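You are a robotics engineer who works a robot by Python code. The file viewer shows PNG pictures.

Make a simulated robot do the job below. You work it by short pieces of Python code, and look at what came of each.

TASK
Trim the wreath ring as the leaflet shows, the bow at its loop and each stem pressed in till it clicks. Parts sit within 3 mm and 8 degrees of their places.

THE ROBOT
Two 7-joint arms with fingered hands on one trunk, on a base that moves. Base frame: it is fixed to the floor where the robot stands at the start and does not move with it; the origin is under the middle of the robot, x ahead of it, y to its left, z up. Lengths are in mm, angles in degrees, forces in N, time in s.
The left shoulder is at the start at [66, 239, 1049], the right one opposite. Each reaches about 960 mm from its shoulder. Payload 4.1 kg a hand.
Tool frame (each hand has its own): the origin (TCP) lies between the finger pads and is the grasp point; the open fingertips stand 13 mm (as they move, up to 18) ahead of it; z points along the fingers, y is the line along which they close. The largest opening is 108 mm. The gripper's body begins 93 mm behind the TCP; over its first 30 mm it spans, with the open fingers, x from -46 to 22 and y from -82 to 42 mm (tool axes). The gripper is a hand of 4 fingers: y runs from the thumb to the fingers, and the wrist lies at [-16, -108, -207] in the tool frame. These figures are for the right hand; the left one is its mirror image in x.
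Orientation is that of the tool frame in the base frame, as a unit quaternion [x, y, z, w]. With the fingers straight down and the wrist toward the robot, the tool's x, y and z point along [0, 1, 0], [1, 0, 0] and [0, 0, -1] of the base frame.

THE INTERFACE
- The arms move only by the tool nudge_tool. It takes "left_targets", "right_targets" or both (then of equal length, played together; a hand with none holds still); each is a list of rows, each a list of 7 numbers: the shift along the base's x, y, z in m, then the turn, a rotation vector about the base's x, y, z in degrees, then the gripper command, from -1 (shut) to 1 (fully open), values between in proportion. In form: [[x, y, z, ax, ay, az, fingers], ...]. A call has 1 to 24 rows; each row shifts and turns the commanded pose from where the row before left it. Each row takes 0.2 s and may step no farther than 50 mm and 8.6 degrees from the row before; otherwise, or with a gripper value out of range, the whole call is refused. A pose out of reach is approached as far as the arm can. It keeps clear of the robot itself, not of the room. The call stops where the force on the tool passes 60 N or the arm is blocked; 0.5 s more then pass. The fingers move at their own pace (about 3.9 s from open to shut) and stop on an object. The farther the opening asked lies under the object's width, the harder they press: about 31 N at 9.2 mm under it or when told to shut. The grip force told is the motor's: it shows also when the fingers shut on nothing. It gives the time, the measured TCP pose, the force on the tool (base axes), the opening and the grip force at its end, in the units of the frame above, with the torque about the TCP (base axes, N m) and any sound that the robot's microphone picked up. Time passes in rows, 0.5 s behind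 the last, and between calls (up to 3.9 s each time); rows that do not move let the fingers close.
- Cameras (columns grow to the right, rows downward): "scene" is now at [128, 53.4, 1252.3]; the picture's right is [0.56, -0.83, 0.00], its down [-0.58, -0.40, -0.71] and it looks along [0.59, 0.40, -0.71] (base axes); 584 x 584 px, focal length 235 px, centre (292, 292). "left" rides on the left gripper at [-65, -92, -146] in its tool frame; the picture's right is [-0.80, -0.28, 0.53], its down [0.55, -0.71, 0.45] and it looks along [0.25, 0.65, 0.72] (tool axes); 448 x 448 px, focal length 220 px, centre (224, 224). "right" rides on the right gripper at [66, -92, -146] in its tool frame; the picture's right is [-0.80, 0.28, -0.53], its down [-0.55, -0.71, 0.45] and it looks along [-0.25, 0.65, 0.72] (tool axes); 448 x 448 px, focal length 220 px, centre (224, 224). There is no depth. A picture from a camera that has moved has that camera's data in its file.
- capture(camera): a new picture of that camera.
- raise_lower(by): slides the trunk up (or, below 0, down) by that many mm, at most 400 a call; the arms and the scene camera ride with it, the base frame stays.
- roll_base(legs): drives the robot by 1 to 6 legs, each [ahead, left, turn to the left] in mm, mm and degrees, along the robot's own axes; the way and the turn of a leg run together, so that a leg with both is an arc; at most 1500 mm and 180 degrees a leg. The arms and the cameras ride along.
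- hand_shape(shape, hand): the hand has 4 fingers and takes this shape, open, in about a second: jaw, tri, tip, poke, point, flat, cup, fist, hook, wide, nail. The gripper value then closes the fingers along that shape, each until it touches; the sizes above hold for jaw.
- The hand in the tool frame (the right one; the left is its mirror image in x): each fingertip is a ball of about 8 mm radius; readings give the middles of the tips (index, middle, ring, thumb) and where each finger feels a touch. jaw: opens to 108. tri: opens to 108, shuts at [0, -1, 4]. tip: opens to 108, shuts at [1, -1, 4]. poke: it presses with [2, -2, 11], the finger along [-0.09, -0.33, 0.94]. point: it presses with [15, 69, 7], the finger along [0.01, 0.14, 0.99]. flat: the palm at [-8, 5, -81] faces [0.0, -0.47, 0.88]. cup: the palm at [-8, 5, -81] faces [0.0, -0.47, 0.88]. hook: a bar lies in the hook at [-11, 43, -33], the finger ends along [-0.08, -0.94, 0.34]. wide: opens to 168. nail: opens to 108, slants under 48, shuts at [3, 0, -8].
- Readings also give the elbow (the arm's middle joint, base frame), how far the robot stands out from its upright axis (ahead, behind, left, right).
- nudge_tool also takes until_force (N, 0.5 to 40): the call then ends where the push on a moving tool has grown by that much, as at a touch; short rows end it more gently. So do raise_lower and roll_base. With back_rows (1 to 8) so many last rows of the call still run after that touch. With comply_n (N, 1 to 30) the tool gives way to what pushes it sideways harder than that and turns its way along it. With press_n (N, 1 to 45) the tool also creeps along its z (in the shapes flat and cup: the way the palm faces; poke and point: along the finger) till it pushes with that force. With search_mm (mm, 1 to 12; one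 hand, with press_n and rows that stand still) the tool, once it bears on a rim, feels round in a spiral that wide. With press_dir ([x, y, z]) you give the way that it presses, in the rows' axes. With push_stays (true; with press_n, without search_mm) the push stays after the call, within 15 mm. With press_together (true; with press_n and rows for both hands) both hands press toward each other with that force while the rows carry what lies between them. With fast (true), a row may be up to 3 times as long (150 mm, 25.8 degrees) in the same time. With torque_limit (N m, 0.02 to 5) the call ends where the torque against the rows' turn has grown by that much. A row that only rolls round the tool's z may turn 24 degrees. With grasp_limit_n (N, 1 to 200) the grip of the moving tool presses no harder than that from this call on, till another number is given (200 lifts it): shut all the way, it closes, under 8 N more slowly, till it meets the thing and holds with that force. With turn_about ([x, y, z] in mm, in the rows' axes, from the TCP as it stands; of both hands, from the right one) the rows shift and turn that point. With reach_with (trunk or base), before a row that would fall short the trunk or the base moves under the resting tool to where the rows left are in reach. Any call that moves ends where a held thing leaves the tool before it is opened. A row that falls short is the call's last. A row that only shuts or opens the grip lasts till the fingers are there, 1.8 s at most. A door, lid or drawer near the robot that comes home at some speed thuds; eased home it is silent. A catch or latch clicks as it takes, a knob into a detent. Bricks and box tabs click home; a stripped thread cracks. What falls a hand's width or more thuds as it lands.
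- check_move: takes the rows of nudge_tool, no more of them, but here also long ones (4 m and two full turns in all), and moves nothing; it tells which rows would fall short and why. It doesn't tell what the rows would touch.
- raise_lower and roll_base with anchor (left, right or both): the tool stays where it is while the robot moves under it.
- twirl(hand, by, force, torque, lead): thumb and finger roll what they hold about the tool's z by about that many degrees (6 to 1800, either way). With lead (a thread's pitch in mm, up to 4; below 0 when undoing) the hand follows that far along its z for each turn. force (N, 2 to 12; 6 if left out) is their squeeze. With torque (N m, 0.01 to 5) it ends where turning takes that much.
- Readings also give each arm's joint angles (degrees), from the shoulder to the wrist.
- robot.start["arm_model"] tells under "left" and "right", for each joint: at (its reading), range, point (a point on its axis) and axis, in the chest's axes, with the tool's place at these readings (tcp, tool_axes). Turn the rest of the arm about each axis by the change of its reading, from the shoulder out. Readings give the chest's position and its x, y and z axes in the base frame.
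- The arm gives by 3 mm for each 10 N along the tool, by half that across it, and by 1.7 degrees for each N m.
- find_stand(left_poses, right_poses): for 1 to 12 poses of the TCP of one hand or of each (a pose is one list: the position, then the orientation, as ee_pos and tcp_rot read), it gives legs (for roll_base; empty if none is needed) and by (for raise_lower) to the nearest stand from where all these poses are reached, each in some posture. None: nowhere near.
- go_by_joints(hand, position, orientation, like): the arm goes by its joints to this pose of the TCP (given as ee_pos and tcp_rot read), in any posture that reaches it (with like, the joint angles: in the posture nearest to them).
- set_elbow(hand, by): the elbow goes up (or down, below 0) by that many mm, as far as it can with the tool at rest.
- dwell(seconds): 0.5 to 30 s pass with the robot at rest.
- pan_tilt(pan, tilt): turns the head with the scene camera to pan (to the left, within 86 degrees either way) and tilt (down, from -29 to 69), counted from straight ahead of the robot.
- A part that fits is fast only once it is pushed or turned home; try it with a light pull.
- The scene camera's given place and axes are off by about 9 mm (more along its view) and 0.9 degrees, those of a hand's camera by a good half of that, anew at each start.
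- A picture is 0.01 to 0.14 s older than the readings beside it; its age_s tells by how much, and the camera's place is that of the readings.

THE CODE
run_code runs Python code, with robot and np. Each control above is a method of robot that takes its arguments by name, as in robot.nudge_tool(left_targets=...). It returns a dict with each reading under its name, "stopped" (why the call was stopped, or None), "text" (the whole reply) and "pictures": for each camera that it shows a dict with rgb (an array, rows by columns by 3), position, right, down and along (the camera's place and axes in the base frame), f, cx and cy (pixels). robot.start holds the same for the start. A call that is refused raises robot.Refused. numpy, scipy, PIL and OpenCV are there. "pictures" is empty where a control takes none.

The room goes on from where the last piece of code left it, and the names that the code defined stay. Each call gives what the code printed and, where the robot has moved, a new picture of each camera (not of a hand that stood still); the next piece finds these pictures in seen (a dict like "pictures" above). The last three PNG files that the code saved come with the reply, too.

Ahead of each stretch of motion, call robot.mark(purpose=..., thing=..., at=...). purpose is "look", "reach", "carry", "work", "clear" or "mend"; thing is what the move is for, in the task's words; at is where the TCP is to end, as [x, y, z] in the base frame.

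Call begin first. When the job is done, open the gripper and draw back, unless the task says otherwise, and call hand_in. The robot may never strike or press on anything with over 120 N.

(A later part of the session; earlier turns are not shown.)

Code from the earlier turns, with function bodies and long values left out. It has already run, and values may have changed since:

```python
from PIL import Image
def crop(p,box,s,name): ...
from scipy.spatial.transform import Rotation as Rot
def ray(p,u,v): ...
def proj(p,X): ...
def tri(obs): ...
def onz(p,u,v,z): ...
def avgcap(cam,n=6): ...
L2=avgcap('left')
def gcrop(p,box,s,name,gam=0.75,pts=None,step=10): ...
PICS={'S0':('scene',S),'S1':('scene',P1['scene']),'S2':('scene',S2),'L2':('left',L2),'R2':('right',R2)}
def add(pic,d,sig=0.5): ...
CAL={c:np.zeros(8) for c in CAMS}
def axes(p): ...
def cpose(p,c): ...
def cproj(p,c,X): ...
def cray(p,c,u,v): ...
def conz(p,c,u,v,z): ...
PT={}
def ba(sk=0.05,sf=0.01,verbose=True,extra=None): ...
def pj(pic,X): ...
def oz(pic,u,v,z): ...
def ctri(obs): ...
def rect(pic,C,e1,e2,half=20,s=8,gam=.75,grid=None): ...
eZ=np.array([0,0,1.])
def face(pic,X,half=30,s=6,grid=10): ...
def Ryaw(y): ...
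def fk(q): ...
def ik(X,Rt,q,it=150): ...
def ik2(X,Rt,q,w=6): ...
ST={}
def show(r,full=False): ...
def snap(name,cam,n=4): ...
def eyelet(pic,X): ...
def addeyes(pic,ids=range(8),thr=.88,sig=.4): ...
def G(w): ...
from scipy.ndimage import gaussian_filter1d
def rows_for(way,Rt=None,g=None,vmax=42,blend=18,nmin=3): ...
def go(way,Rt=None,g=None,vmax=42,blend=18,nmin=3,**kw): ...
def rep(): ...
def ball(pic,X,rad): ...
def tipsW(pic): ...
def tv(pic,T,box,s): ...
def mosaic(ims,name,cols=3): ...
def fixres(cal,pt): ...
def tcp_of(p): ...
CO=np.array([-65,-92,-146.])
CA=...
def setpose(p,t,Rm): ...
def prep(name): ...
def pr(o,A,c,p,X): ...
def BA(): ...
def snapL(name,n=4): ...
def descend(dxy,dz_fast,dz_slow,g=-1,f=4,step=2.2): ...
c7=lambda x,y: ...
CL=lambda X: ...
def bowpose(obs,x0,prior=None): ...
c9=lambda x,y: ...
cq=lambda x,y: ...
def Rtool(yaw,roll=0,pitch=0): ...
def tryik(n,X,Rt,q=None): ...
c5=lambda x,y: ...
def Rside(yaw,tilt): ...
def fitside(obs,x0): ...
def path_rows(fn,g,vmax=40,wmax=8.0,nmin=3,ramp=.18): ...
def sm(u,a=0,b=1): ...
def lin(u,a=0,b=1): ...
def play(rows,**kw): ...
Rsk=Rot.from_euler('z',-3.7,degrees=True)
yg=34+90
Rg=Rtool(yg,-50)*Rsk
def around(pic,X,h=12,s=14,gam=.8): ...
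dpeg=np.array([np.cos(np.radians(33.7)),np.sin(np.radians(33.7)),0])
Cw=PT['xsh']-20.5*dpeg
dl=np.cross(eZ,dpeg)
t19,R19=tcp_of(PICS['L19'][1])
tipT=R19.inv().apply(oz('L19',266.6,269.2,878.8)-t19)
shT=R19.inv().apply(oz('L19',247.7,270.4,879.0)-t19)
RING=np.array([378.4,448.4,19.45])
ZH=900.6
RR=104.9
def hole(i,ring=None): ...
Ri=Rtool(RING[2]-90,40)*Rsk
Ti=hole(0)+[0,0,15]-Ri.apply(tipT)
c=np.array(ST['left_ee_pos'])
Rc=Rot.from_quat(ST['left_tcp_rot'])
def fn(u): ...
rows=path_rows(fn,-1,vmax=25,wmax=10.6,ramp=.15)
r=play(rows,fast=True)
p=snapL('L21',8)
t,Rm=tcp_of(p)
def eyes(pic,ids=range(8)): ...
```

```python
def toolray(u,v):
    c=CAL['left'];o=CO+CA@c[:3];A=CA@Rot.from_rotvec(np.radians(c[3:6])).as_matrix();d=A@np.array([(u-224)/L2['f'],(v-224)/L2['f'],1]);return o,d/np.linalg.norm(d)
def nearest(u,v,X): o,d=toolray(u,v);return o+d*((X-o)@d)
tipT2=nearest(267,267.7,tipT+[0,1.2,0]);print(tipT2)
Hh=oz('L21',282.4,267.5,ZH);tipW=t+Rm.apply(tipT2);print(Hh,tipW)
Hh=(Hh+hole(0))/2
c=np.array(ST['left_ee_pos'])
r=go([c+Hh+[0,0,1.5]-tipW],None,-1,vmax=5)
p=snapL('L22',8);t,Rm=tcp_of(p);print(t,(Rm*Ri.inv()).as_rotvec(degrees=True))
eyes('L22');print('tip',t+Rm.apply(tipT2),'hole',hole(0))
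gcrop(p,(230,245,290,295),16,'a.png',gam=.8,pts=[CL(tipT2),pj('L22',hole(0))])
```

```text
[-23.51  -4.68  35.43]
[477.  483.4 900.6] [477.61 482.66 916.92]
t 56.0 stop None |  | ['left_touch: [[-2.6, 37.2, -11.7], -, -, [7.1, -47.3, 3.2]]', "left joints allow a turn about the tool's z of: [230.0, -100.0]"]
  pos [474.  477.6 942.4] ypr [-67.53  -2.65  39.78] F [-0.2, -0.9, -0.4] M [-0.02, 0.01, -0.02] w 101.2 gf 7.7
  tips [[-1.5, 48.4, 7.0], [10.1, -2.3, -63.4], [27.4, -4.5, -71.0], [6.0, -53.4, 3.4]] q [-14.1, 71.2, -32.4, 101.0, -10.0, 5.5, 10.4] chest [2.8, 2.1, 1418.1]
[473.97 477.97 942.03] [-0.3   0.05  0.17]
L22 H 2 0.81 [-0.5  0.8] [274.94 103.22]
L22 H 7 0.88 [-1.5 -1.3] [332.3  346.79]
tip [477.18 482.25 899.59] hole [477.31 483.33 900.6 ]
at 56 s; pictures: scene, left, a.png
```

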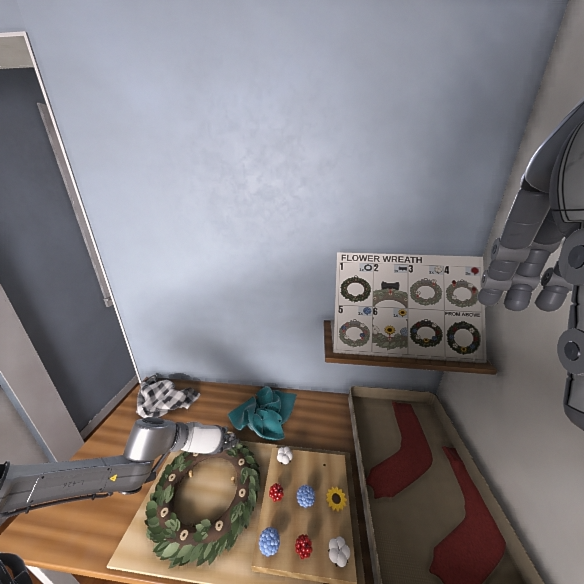

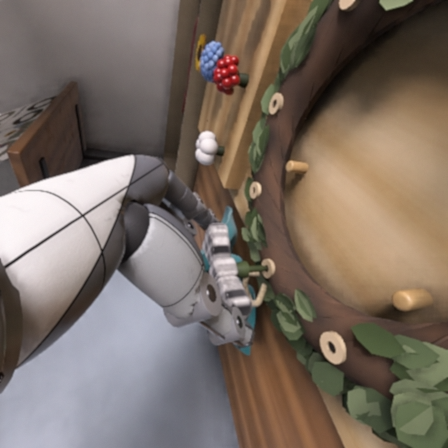

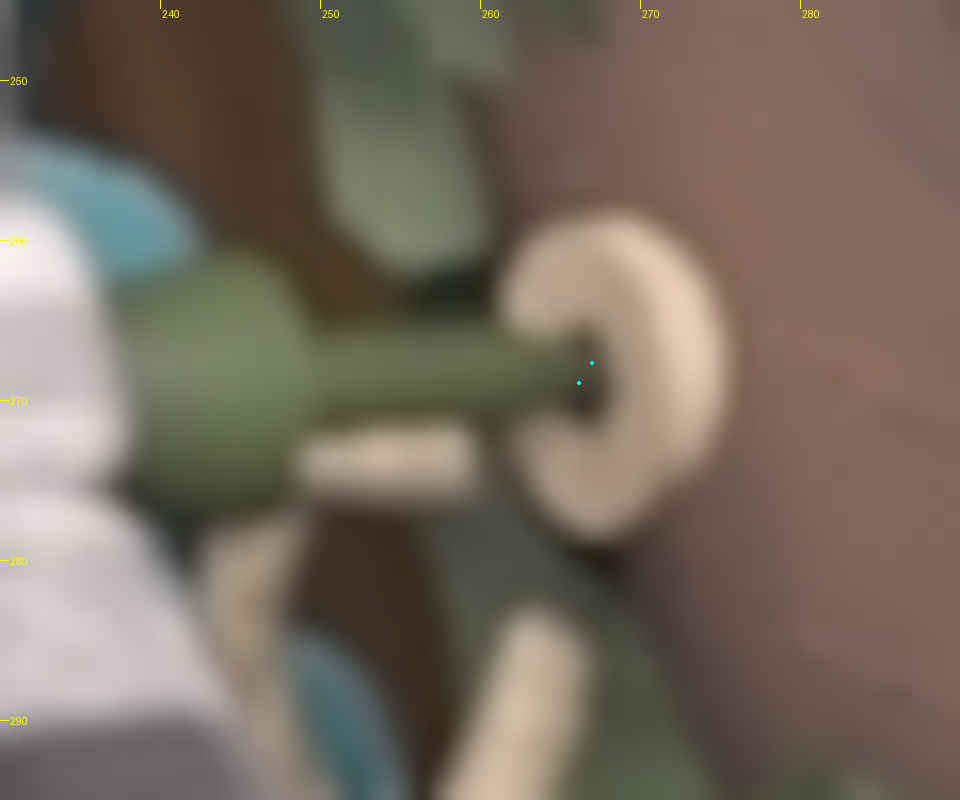

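```python
def down(dz,dxy=(0,0),g=-1,f=2.5,step=1.5,**kw):
    n=int(np.ceil(abs(dz)/step));k=min(n,2)
    rows=[[float(dxy[0]/1000/k*(i<k)),float(dxy[1]/1000/k*(i<k)),-dz/n/1000,0,0,0,g] for i in range(n)]
    r=robot.nudge_tool(left_targets=rows,until_force=f,**kw);show(r);return r
r=down(9,(0,.4))
p=snapL('L23',8);t,Rm=tcp_of(p);print(t,(Rm*Ri.inv()).as_rotvec(degrees=True))
eyes('L23');print('tip',t+Rm.apply(tipT2),'hole',hole(0))
gcrop(p,(215,235,290,305),12,'a.png',gam=.8,pts=[CL(tipT2),pj('L23',hole(0))])
```

```text
t 57.7 stop None |  | ['left_touch: [[-2.2, 38.1, -10.8], -, -, [7.0, -46.4, 4.2]]', "left joints allow a turn about the tool's z of: [230.0, -100.0]"]
  pos [474.5 479.4 933.7] ypr [-67.55  -2.38  39.72] F [-0.4, 0.0, -0.5] M [0.01, -0.01, -0.02] w 101.2 gf 7.9
  tips [[-0.4, 49.1, 7.1], [10.1, -2.3, -63.4], [27.4, -4.5, -71.0], [6.0, -53.4, 3.4]] q [-13.7, 70.1, -32.8, 99.7, -10.2, 6.0, 9.9] chest [2.8, 2.0, 1418.1]
[474.34 479.77 933.71] [-0.17  0.15  0.16]
L23 H 2 0.82 [-0.3  3.3] [266.88 101.41]
L23 H 7 0.87 [-0.8  0.4] [321.42 348.87]
tip [477.48 484.14 891.27] hole [477.31 483.33 900.6 ]
at 58 s; pictures: scene, left, a.png
```

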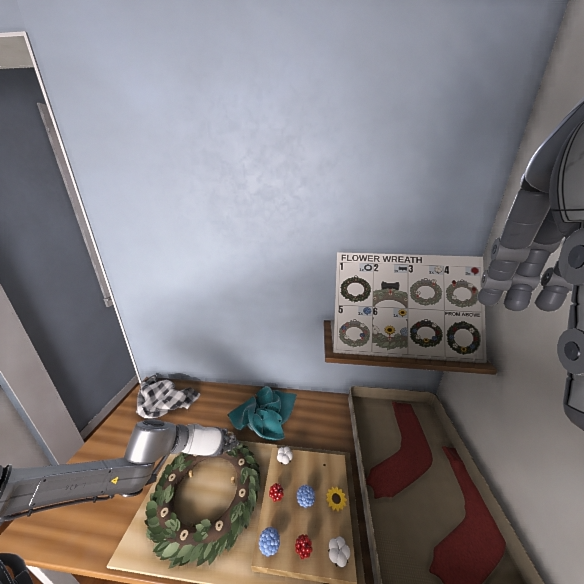

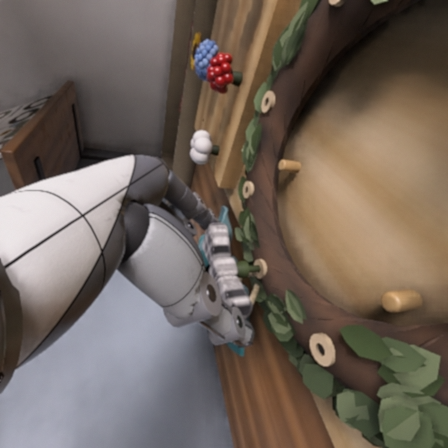

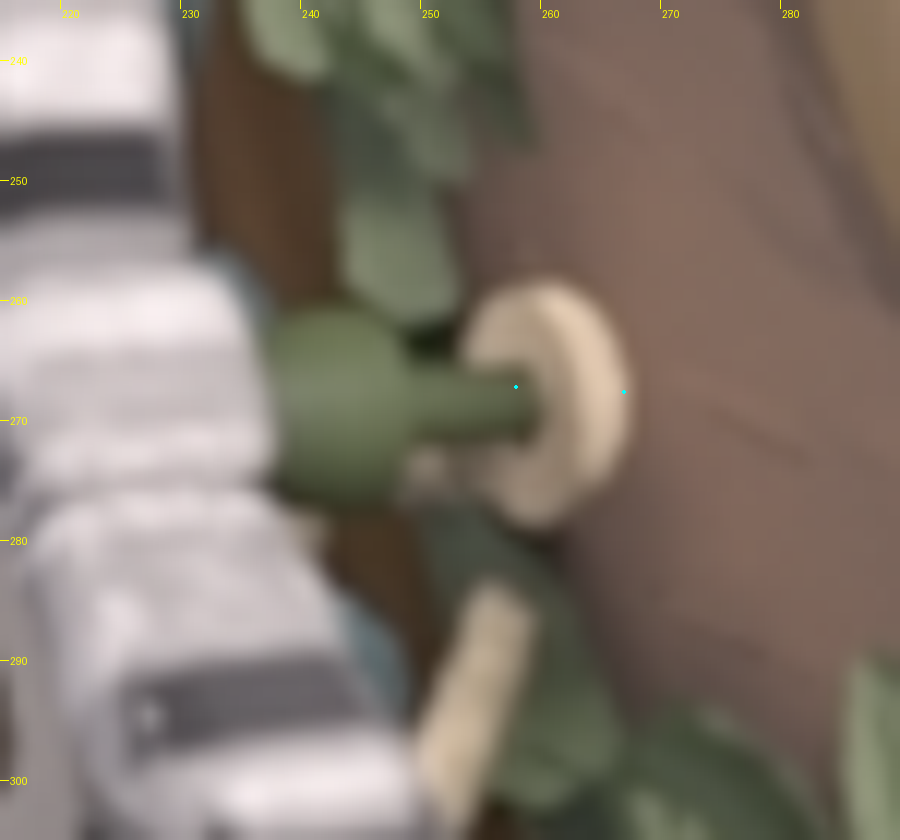

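```python
r=down(11,(0,0))
p=snapL('L24',8);t,Rm=tcp_of(p);print(t,(Rm*Ri.inv()).as_rotvec(degrees=True))
eyes('L24');print('tip',t+Rm.apply(tipT2),'hole',hole(0))
gcrop(p,(195,205,290,355),7,'a.png',gam=.8,pts=[CL(tipT2),pj('L24',hole(0))])
```

```text
t 59.8 stop None |  | ['left_touch: [[-1.2, 37.8, -10.6], -, -, [7.4, -47.0, 3.9]]', "left joints allow a turn about the tool's z of: [230.0, -100.0]"]
  pos [472.7 478.6 923.8] ypr [-67.55  -2.38  39.72] F [-0.2, -0.6, -0.4] M [-0.04, -0.01, 0.02] w 101.2 gf 8.7
  tips [[0.0, 48.5, 6.8], [10.1, -2.3, -63.4], [27.4, -4.5, -71.0], [5.9, -53.7, 3.7]] q [-13.4, 68.7, -33.2, 98.2, -10.4, 6.7, 9.0] chest [2.9, 2.0, 1418.1]
[473.05 479.11 923.78] [-0.18  0.14  0.17]
L24 H 2 0.78 [-0.2  0.4] [255.69  98.22]
L24 H 7 0.83 [-0.9 -0.9] [306.42 350.66]
tip [476.2  483.48 881.35] hole [477.31 483.33 900.6 ]
at 60 s; pictures: scene, left, a.png
```

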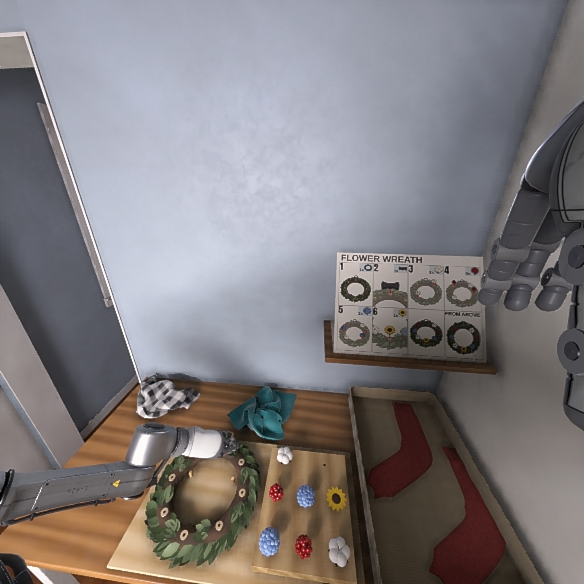

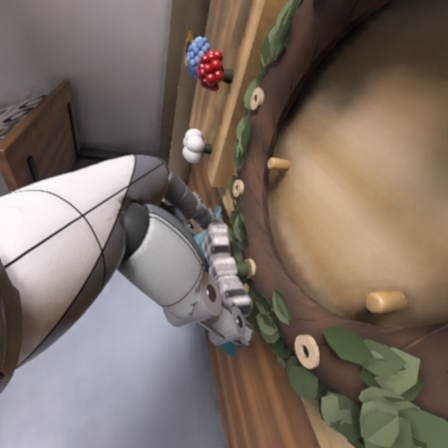

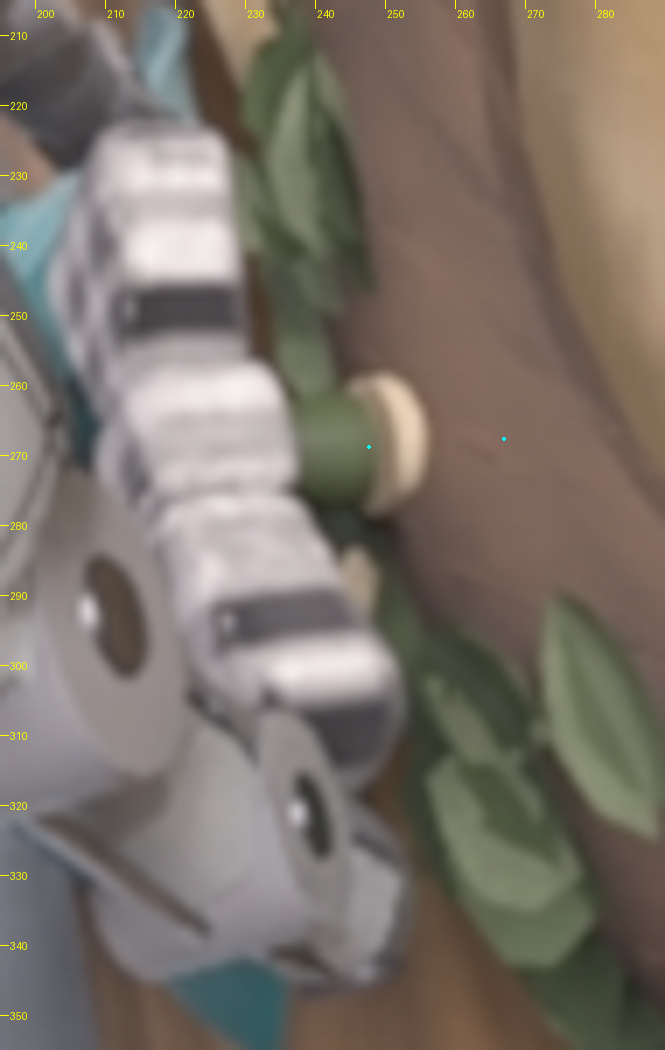

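```python
robot.mark(purpose='work',thing='bow',at=[473,479,920])
r=down(4,(.3,0),f=4,step=1)
p=snapL('L25',8);t,Rm=tcp_of(p);print(t,(Rm*Ri.inv()).as_rotvec(degrees=True))
eyes('L25');print('tip',t+Rm.apply(tipT2),'hole',hole(0))
mosaic([gcrop(PICS[k][1],(195,205,290,355),7,None,gam=.8,pts=[CL(tipT2),pj(k,hole(0))]) for k in ('L24','L25')],'a.png',2)
```

```text
t 61.2 stop stopped in row 4 (left hand): the force on the tool changed by as much as was asked; the commanded pose now lies on the row's line, as far along as the tool got |  | ['left_touch: [[-1.6, 38.7, -11.3], -, -, [5.9, -45.7, 4.6]]', "left joints allow a turn about the tool's z of: [230.0, -100.0]", 'heard: snap', "stopped in row 4 (left hand): the force on the tool changed by as much as was asked; the commanded pose now lies on the row's line, as far along as the tool got"]
  pos [473.6 480.1 920.3] ypr [-67.65  -2.34  39.73] F [-1.1, -0.8, 0.8] M [0.08, 0.03, 0.03] w 101.3 gf 7.8
  tips [[-0.6, 49.1, 7.2], [10.1, -2.3, -63.4], [27.4, -4.5, -71.0], [5.9, -53.7, 3.7]] q [-13.0, 68.5, -33.6, 97.8, -10.5, 6.5, 8.9] chest [2.6, 1.8, 1418.1]
[473.45 479.81 920.31] [-0.1   0.19  0.11]
L25 H 7 0.83 [-2.3 -0.1] [303.95 352.17]
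tip [476.56 484.24 877.88] hole [477.31 483.33 900.6 ]
at 61 s; pictures: scene, a.png
```

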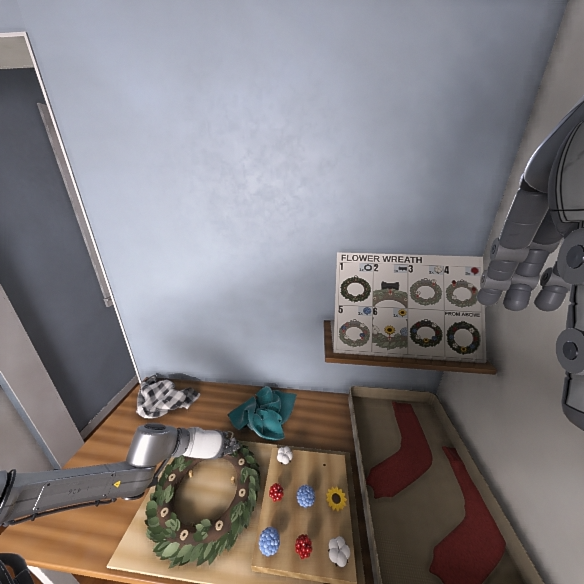

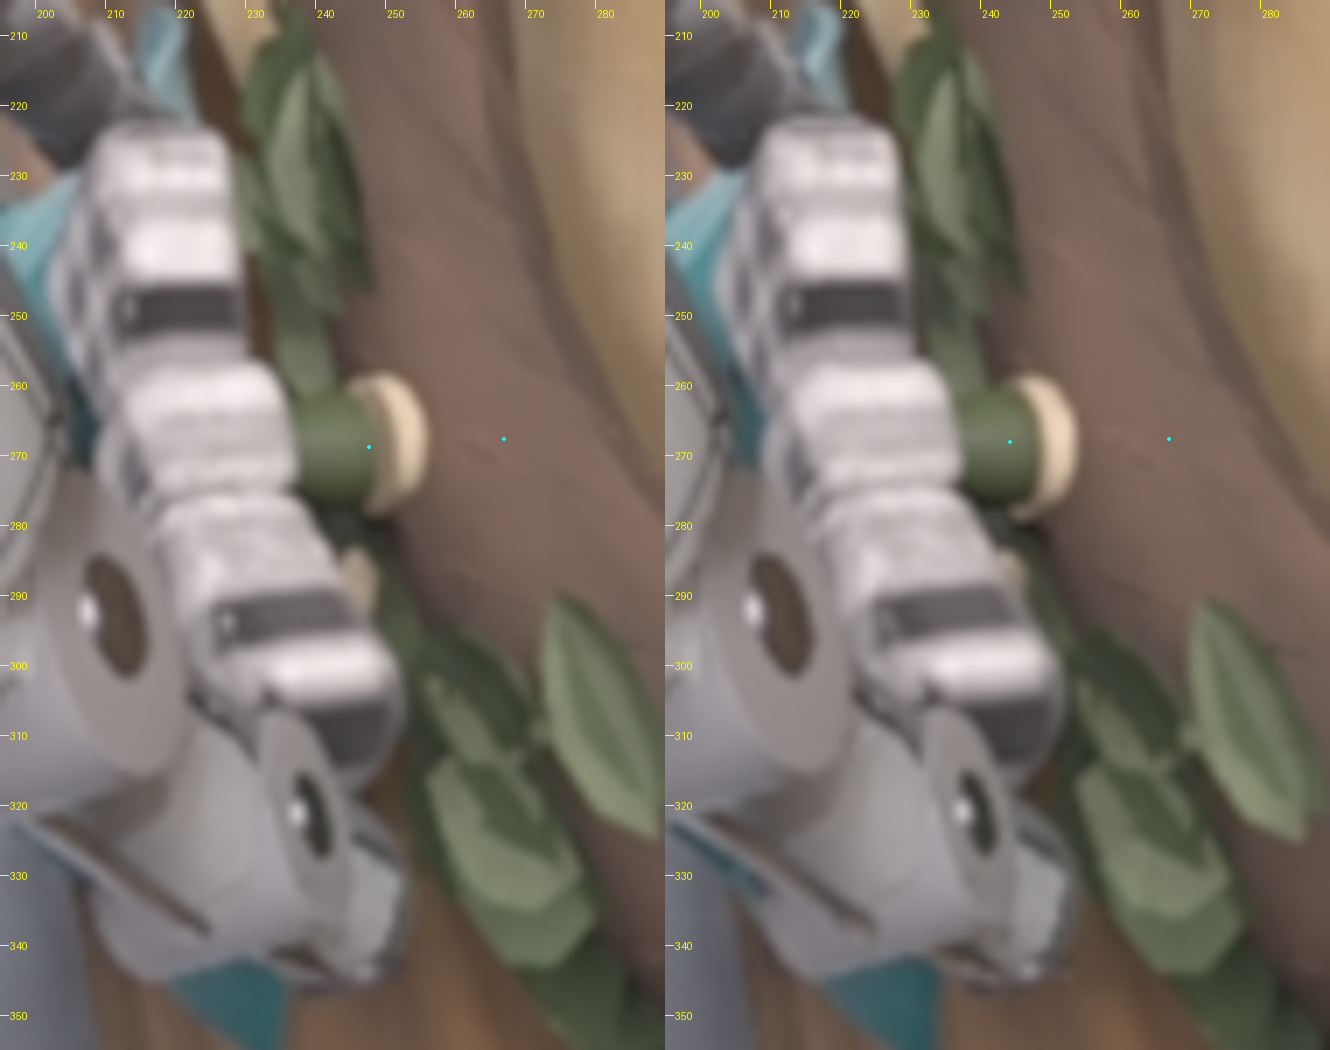

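```python
r=down(-3.5,(0,0),f=3,step=1.2)
p=snapL('L26',8);t,Rm=tcp_of(p);print(t)
mosaic([gcrop(PICS[k][1],(215,235,290,305),9,None,gam=.8,pts=[pj(k,hole(0))]) for k in ('L25','L26')],'a.png',2)
```

```text
t 62.3 stop None |  | ['left_touch: [[-1.9, 38.8, -9.3], -, -, [7.4, -46.8, 3.9]]', "left joints allow a turn about the tool's z of: [230.0, -100.0]"]
  pos [473.1 478.6 924.9] ypr [-67.57  -2.46  39.6 ] F [-0.3, -0.4, -1.7] M [0.02, 0.05, 0.0] w 101.6 gf 8.5
  tips [[-0.6, 49.1, 7.2], [10.1, -2.3, -63.4], [27.4, -4.5, -71.0], [5.9, -53.7, 3.7]] q [-13.3, 68.9, -33.3, 98.4, -10.4, 6.4, 9.2] chest [2.9, 2.1, 1418.1]
[473.2  478.44 924.72]
at 62 s; pictures: scene, left, a.png
```

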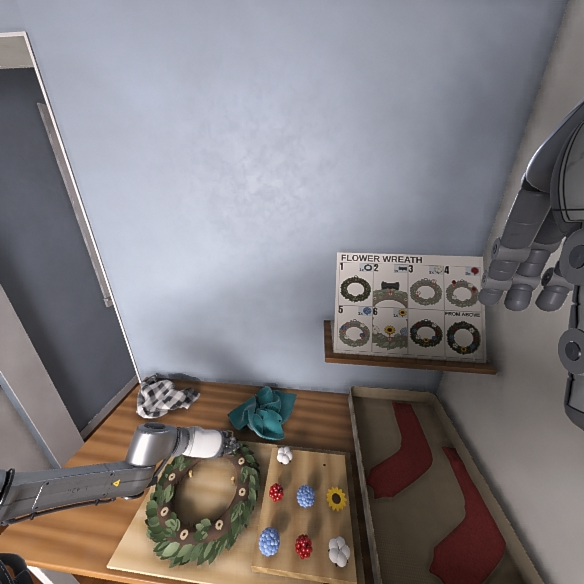

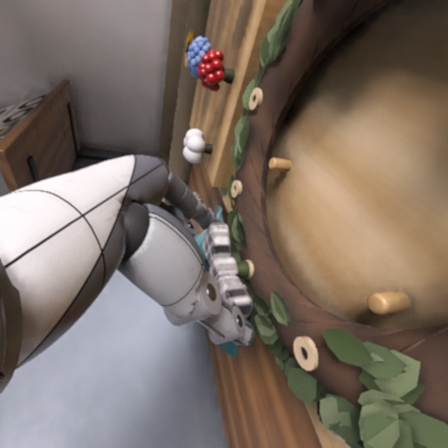

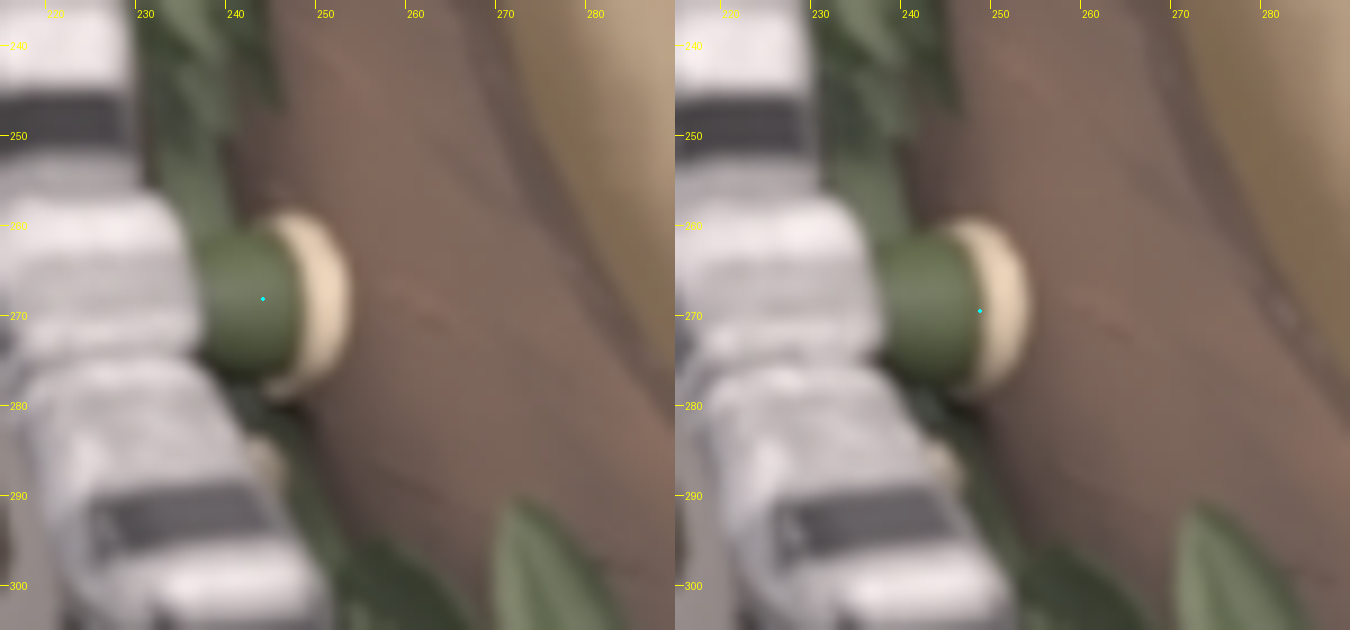

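```python
Image.fromarray(np.hstack([face('L21',PT[k],35,6) for k in ('pcotA','pberA','pbluA','sun')])).save('b.png')
robot.mark(purpose='clear',thing='bow',at=[473,479,965])
r=robot.nudge_tool(left_targets=[[0,0,-.0016,0,0,0,-1],[0,0,-.0016,0,0,0,-1],[0,0,0,0,0,0,1],[0,0,0,0,0,0,1]]);show(r)
ROLL=22
def Rpinch(yaw,w=48,roll=None):
    return Rtool(yaw,ROLL if roll is None else roll)*Rot.from_euler('z',-3.0,degrees=True)
PIN=np.array([1.3,0,3.3])
from scipy.spatial.transform import Slerp
def hop(goal,Rt,g,up,ztop,dn,vmax=36,wmax=7.5,rot0=None):
    c=np.array(ST['left_ee_pos']);Rc=Rot.from_quat(ST['left_tcp_rot']);goal=np.array(goal,float)
    d=goal-c;d[2]=0;L_=np.linalg.norm(d);e=d/L_
    pts=np.array([c,c+[0,0,up],np.r_[(c+e*min(20,L_/4))[:2],ztop],np.r_[(goal-e*min(30,L_/4))[:2],ztop],goal+[0,0,dn],goal])
    s=np.r_[0,np.cumsum(np.linalg.norm(np.diff(pts,axis=0),axis=1)+1e-6)];N=400;uu=np.linspace(0,1,N)
    P_=np.stack([np.interp(uu*s[-1],s,pts[:,k]) for k in range(3)],1)
    E=np.vstack([2*P_[0]-P_[:0:-1],P_,2*P_[-1]-P_[-2::-1]]);P_=gaussian_filter1d(E,8/(s[-1]/N),axis=0)[N-1:2*N-1]
    sl=Slerp([0,1],Rot.concatenate([Rc,Rt]));ang=np.degrees((Rt*Rc.inv()).magnitude())
    ss=uu*s[-1];a=lin(ss,up,s[-1]-dn)
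    v=np.minimum(vmax,np.minimum(7+.22*ss,8+.35*(s[-1]-ss)))
    cost=np.maximum(np.diff(ss)/v[1:],np.diff(a)*ang/wmax);cs=np.r_[0,np.cumsum(cost)];n=int(min(24,np.ceil(cs[-1])))
    u=np.interp(np.linspace(0,cs[-1],n+1),cs,uu);Pn=np.stack([np.interp(u,uu,P_[:,k]) for k in range(3)],1);Rn=sl(np.interp(u,uu,a))
    return [[*map(float,(Pn[i+1]-Pn[i])/1000),*map(float,(Rn[i+1]*Rn[i].inv()).as_rotvec(degrees=True)),float(g(u[i+1]*s[-1]) if callable(g) else g)] for i in range(n)]
Rp=Rpinch(-12.4);X=PT['pcotA'];Tg=X-Rp.apply(PIN)
robot.mark(purpose='reach',thing='cotton stem',at=Tg.tolist())
r=play(hop(Tg+[0,0,35],Rp,lambda s:1 if s<60 else G(64),35,985,8))
p=snapL('L27',8);t,Rm=tcp_of(p);print(t,(Rm*Rp.inv()).as_rotvec(degrees=True));snap('S27','scene',8);prep('S27')
eyes('L27');eyes('S27')
Image.fromarray(np.hstack([face('L27',X,35,8),rect('L27',hole(0)+[0,0,28],np.cross(Ryaw(RING[2]).apply([0,1,0]),eZ),-Ryaw(RING[2]).apply([0,1,0]),(56,56),5,.7,10),rect('S27',hole(0)+[0,0,24],np.cross(Ryaw(RING[2]).apply([0,1,0]),eZ),-Ryaw(RING[2]).apply([0,1,0]),(56,56),5,.7,10)])).save('a.png')
```

```text
t 65.2 stop None |  | ['left_mean force: [-0.43, -0.09, -0.35]', 'left_touch: [[-2.9, 37.3, -9.9], -, -, [6.8, -47.4, 3.5]]', "left joints allow a turn about the tool's z of: [230.0, -100.0]"]
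  pos [473.9 479.6 921.8] ypr [-67.48  -2.52  39.69] F [0.2, -0.4, -0.4] M [-0.03, 0.0, -0.04] w 102.3 gf 0.0
  tips [[-0.8, 48.3, 6.1], [10.1, -2.3, -63.4], [27.4, -4.5, -71.0], [7.0, -56.3, 2.8]] q [-13.0, 68.5, -33.5, 97.9, -10.4, 6.7, 9.0] chest [2.9, 1.8, 1418.1]
t 68.5 stop None |  | ["left joints allow a turn about the tool's z of: [280.0, -120.0]"]
  pos [540.3 289.2 958.2] ypr [-9.86 -0.97 22.1 ] F [0.7, 1.0, 0.4] M [-0.01, 0.03, -0.01] w 66.2 gf 0.0
  tips [[0.5, 38.7, 4.6], [10.0, -4.0, -50.9], [26.9, -8.3, -59.5], [3.9, -39.3, 2.8]] q [10.9, 40.2, -44.0, 116.2, -5.0, -77.9, 39.1] chest [3.8, 1.2, 1418.6]
[541.01 289.27 958.77] [ 0.2   0.1  -0.27]
L27 H 1 0.88 [0.8 0.8] [239.87 407.04]
S27 H 1 0.97 [0.3 1.4] [240.95 461.54]
S27 H 6 0.90 [-0.1  0.8] [171.64 477.27]
S27 H 7 0.89 [-0.5  0.6] [195.68 453.02]
at 69 s; pictures: scene, left, b.png, a.png
```

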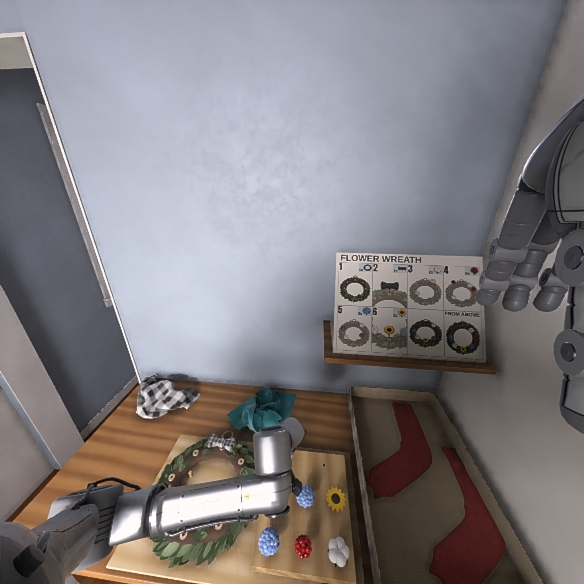

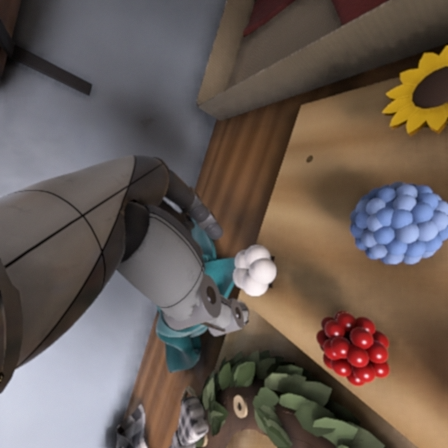

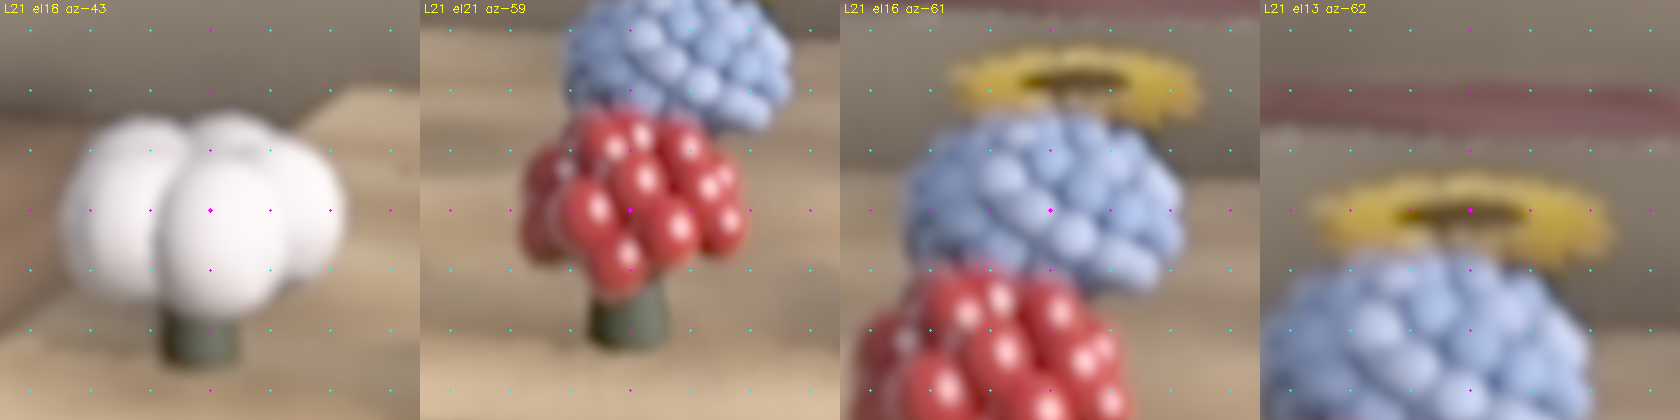

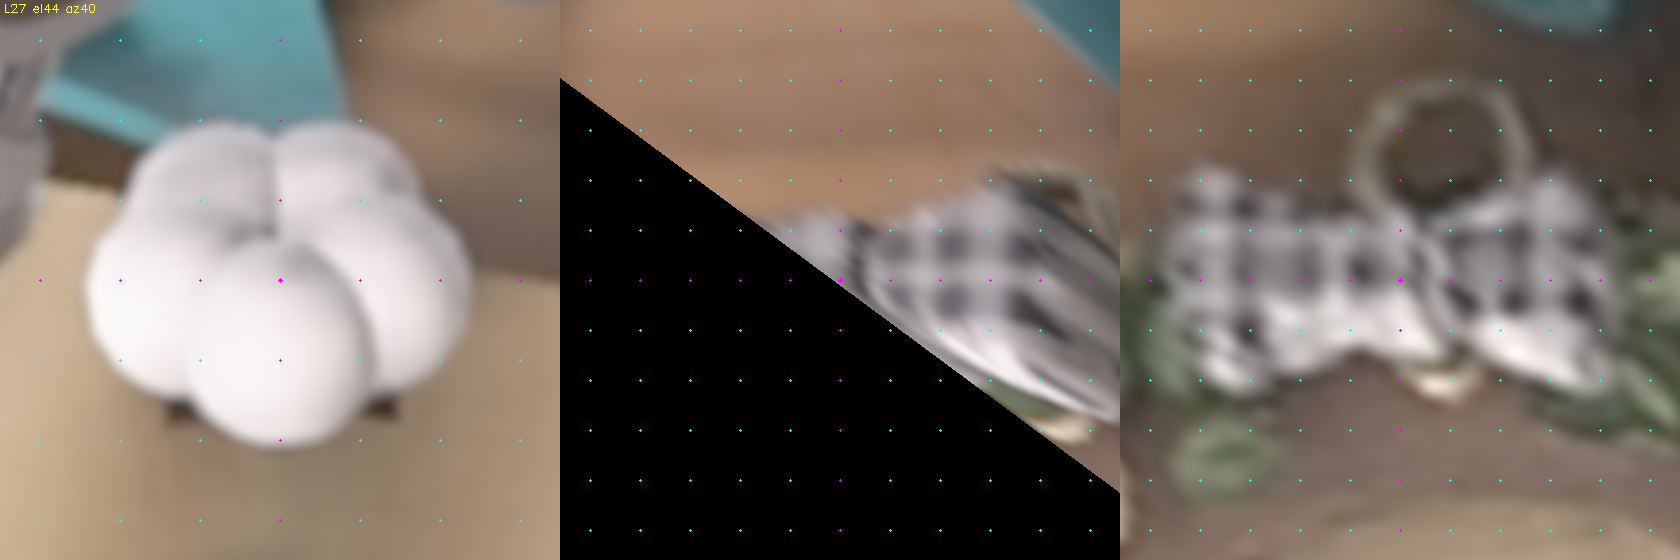

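```python
def faceobs(pic,name,dx,dy,sig=.6):
    X=PT[name];c,p=PICS[pic];o,_=cpose(p,CAL[c]);d=X-o;d/=np.linalg.norm(d)
    e1=np.cross(d,eZ);e1/=np.linalg.norm(e1);e2=np.cross(d,e1);add(pic,{name:pj(pic,X+dx*e1+dy*e2)},sig)
faceobs('L21','pcotA',-1.2,.5);faceobs('L27','pcotA',-.1,.2);faceobs('L21','pberA',.5,-1);faceobs('L21','pbluA',-1.1,-.5)
BA();print(PT['pcotA'],PICS['L27'][1]['off'])
def moveto(pic,Tg,Rt,g,vmax=10,**kw):
    t,Rm=tcp_of(PICS[pic][1]);c=np.array(ST['left_ee_pos'])
    return go([c+Tg-t],None if Rt is None else Rt*Rm.inv()*Rot.from_quat(ST['left_tcp_rot']),g,vmax=vmax,**kw)
Rp=Rpinch(-30);X=PT['pcotA'];Tg=X-Rp.apply(PIN)+[0,0,.5]
r=moveto('L27',Tg,Rp,G(60))
p=snapL('L28',8);t,Rm=tcp_of(p);print(t,Tg,(Rm*Rp.inv()).as_rotvec(degrees=True))
mosaic([Image.fromarray(face('L28',X,45,8)),gcrop(p,(180,200,290,330),6,None,pts=sum([ball('L28',x,8) for x in (t+Rm.apply(p['tips']))[[0,3]]],[]))],'a.png',2)
```

```text
cost 25.236021216589833
[543.13 292.18 920.42] [ 0.08 -0.02  0.05  0.   -0.01 -0.  ]
t 70.2 stop None |  | ["left joints allow a turn about the tool's z of: [270.0, -130.0]"]
  pos [543.6 290.6 922. ] ypr [-26.93  -1.02  21.7 ] F [0.1, 0.2, 0.1] M [0.01, 0.01, -0.02] w 62.6 gf 0.1
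  tips [[-0.4, 37.5, 4.9], [10.0, -4.0, -50.9], [26.8, -7.8, -60.2], [3.6, -38.0, 3.3]] q [9.4, 46.3, -46.8, 112.7, -0.5, -58.3, 30.3] chest [3.7, 1.4, 1418.6]
[543.54 290.93 922.42] [541.97 290.04 923.5 ] [-0.13  0.14  0.28]
at 70 s; pictures: scene, left, a.png
```

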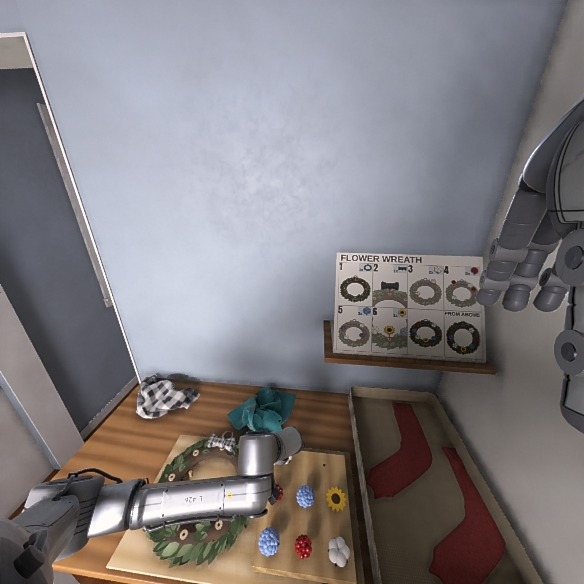

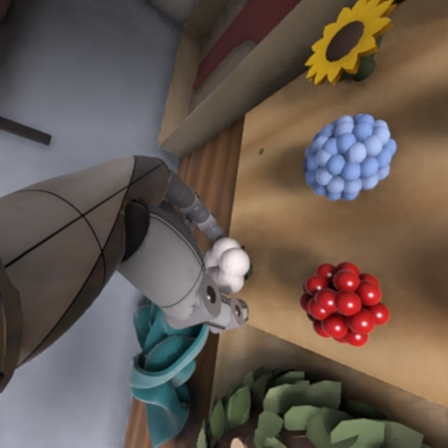

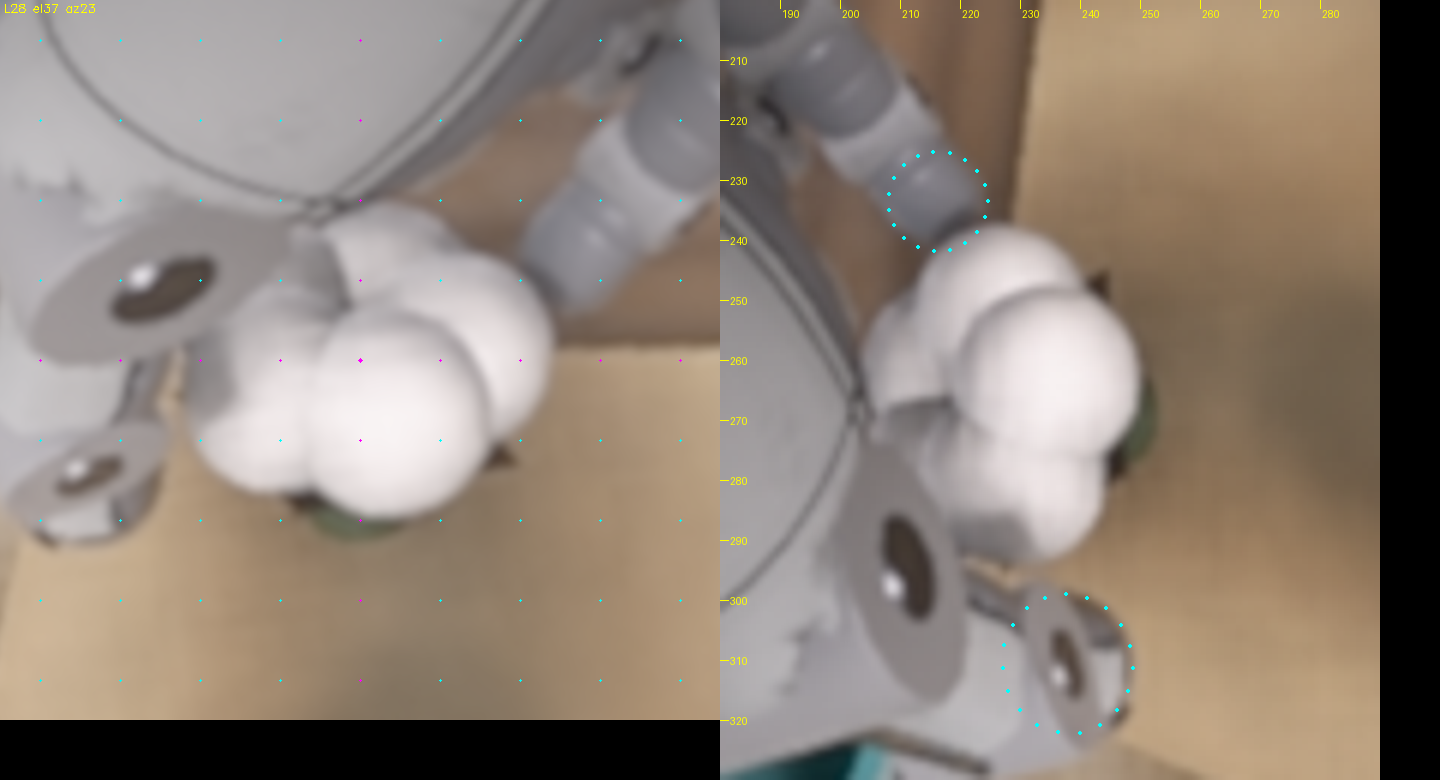

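```python
def pinch(pic,Tg,w,f=9):
    t,Rm=tcp_of(PICS[pic][1]);d=(Tg-t)/1000
    r=robot.nudge_tool(left_targets=[[*map(float,d),0,0,0,G(w)],[0,0,0,0,0,0,-1],[0,0,0,0,0,0,-1],[0,0,0,0,0,0,-1]],grasp_limit_n=f);show(r);return r
r=pinch('L28',Tg,56)
p=snapL('L29',8);t,Rm=tcp_of(p);print(t,Tg)
mosaic([gcrop(PICS[k][1],(180,200,290,330),6,None,pts=[pj(k,X),pj(k,np.r_[X[:2],894.1])]) for k in ('L28','L29')],'a.png',2)
```

```text
t 72.7 stop None |  | ['left_mean force: [0.95, -0.45, -0.19]', 'left_touch: [[0.0, 19.2, 4.8], -, -, [3.0, -25.8, 3.3]]', "left joints allow a turn about the tool's z of: [270.0, -130.0]"]
  pos [542.8 289.7 924.1] ypr [-26.91  -0.92  21.76] F [1.2, -0.8, -0.2] M [0.02, -0.02, 0.02] w 37.4 gf 9.1
  tips [[-0.3, 24.4, 4.0], [9.4, -3.9, -61.8], [27.2, -6.6, -69.5], [2.3, -32.1, 2.5]] q [9.3, 46.2, -46.8, 112.9, -0.6, -58.5, 30.4] chest [3.9, 1.3, 1418.6]
[542.44 289.93 923.84] [541.97 290.04 923.5 ]
at 73 s; pictures: scene, left, a.png
```

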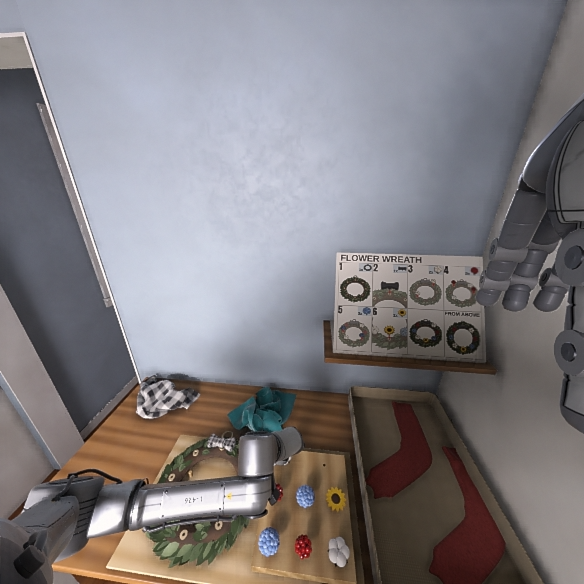

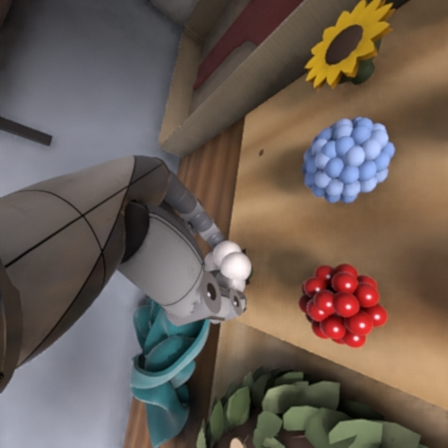

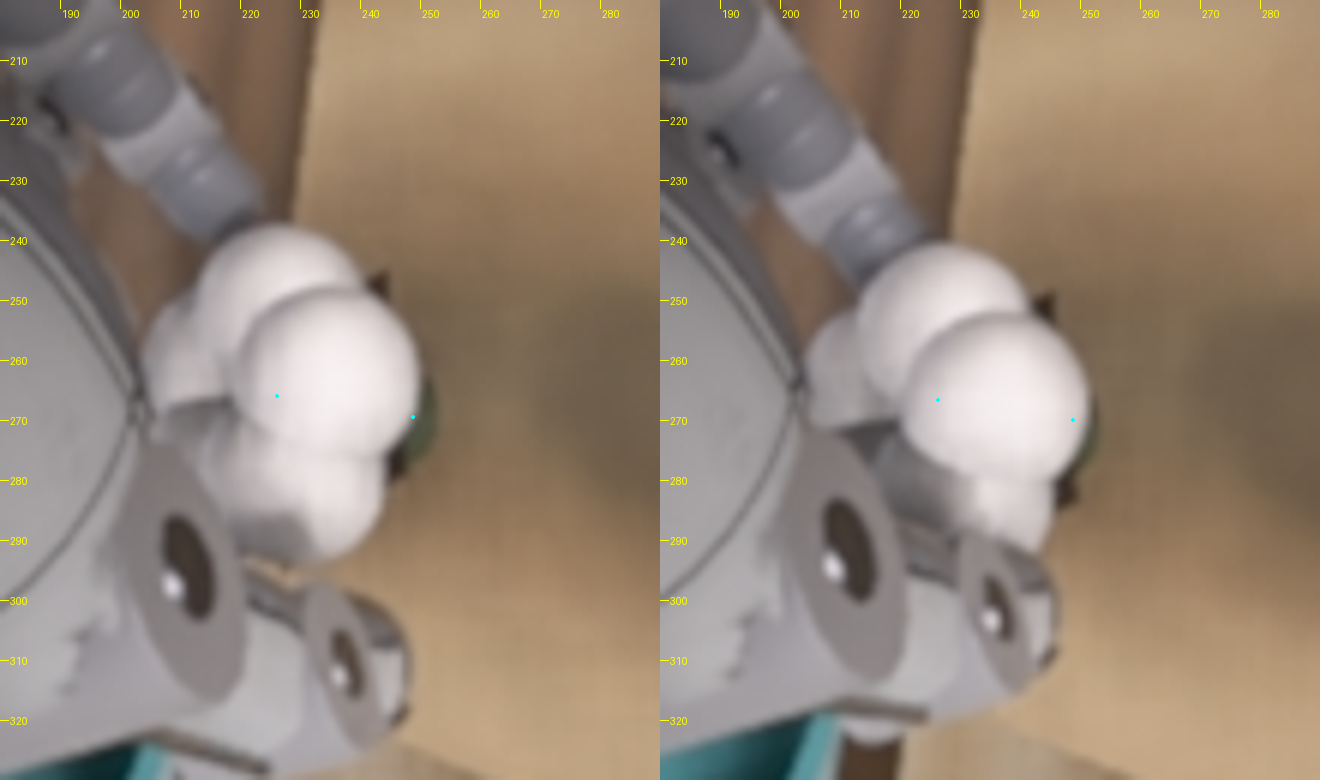

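```python
RING[1]+=.6
def carry(i,Rt,tipT,ztop,hover=10,thing=''):
    goal=hole(i)+[0,0,hover]-Rt.apply(tipT)
    robot.mark(purpose='carry',thing=thing,at=(goal-[0,0,hover+22]).tolist())
    return play(hop(goal,Rt,-1,34,ztop,6))
tipT=Rm.inv().apply(np.r_[X[:2],894.1-21.5]-t);print(tipT)
r=carry(1,Rp,tipT,980,thing='cotton stem')
p=snapL('L30',8);t,Rm=tcp_of(p);print(t,t+Rm.apply(tipT),hole(1))
eyes('L30')
dT=Rm.inv().apply([0,0,1.])
gcrop(p,(195,230,290,310),11,'a.png',gam=.7,pts=[CL(tipT),CL(tipT+21.5*dT),CL(tipT+48*dT),pj('L30',hole(1))])
```

```text
[-16.84  -1.33  48.43]
t 75.5 stop None |  | ['left_touch: [[-1.1, 19.0, 4.9], -, -, [3.5, -26.0, 2.7]]', "left joints allow a turn about the tool's z of: [270.0, -170.0]"]
  pos [469.5 401.  963.3] ypr [-27.57  -1.14  22.11] F [0.0, 0.4, -0.7] M [0.02, 0.01, 0.03] w 36.8 gf 8.6
  tips [[-0.2, 24.1, 4.9], [8.9, -1.0, -62.2], [26.6, -4.4, -71.8], [2.3, -32.1, 2.5]] q [-6.6, 63.9, -35.9, 123.2, 3.0, -47.5, 31.3] chest [3.9, 2.4, 1418.4]
[469.8  400.83 962.58] [470.8  403.35 911.36] [473.04 403.76 900.6 ]
L30 H 1 0.91 [ 0.  -0.7] [270.96 272.1 ]
L30 H 2 0.98 [ 1.2 -0.4] [349.2  246.55]
L30 H 7 0.77 [ 0.2 -1.8] [248.5  434.64]
at 76 s; pictures: scene, left, a.png
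```

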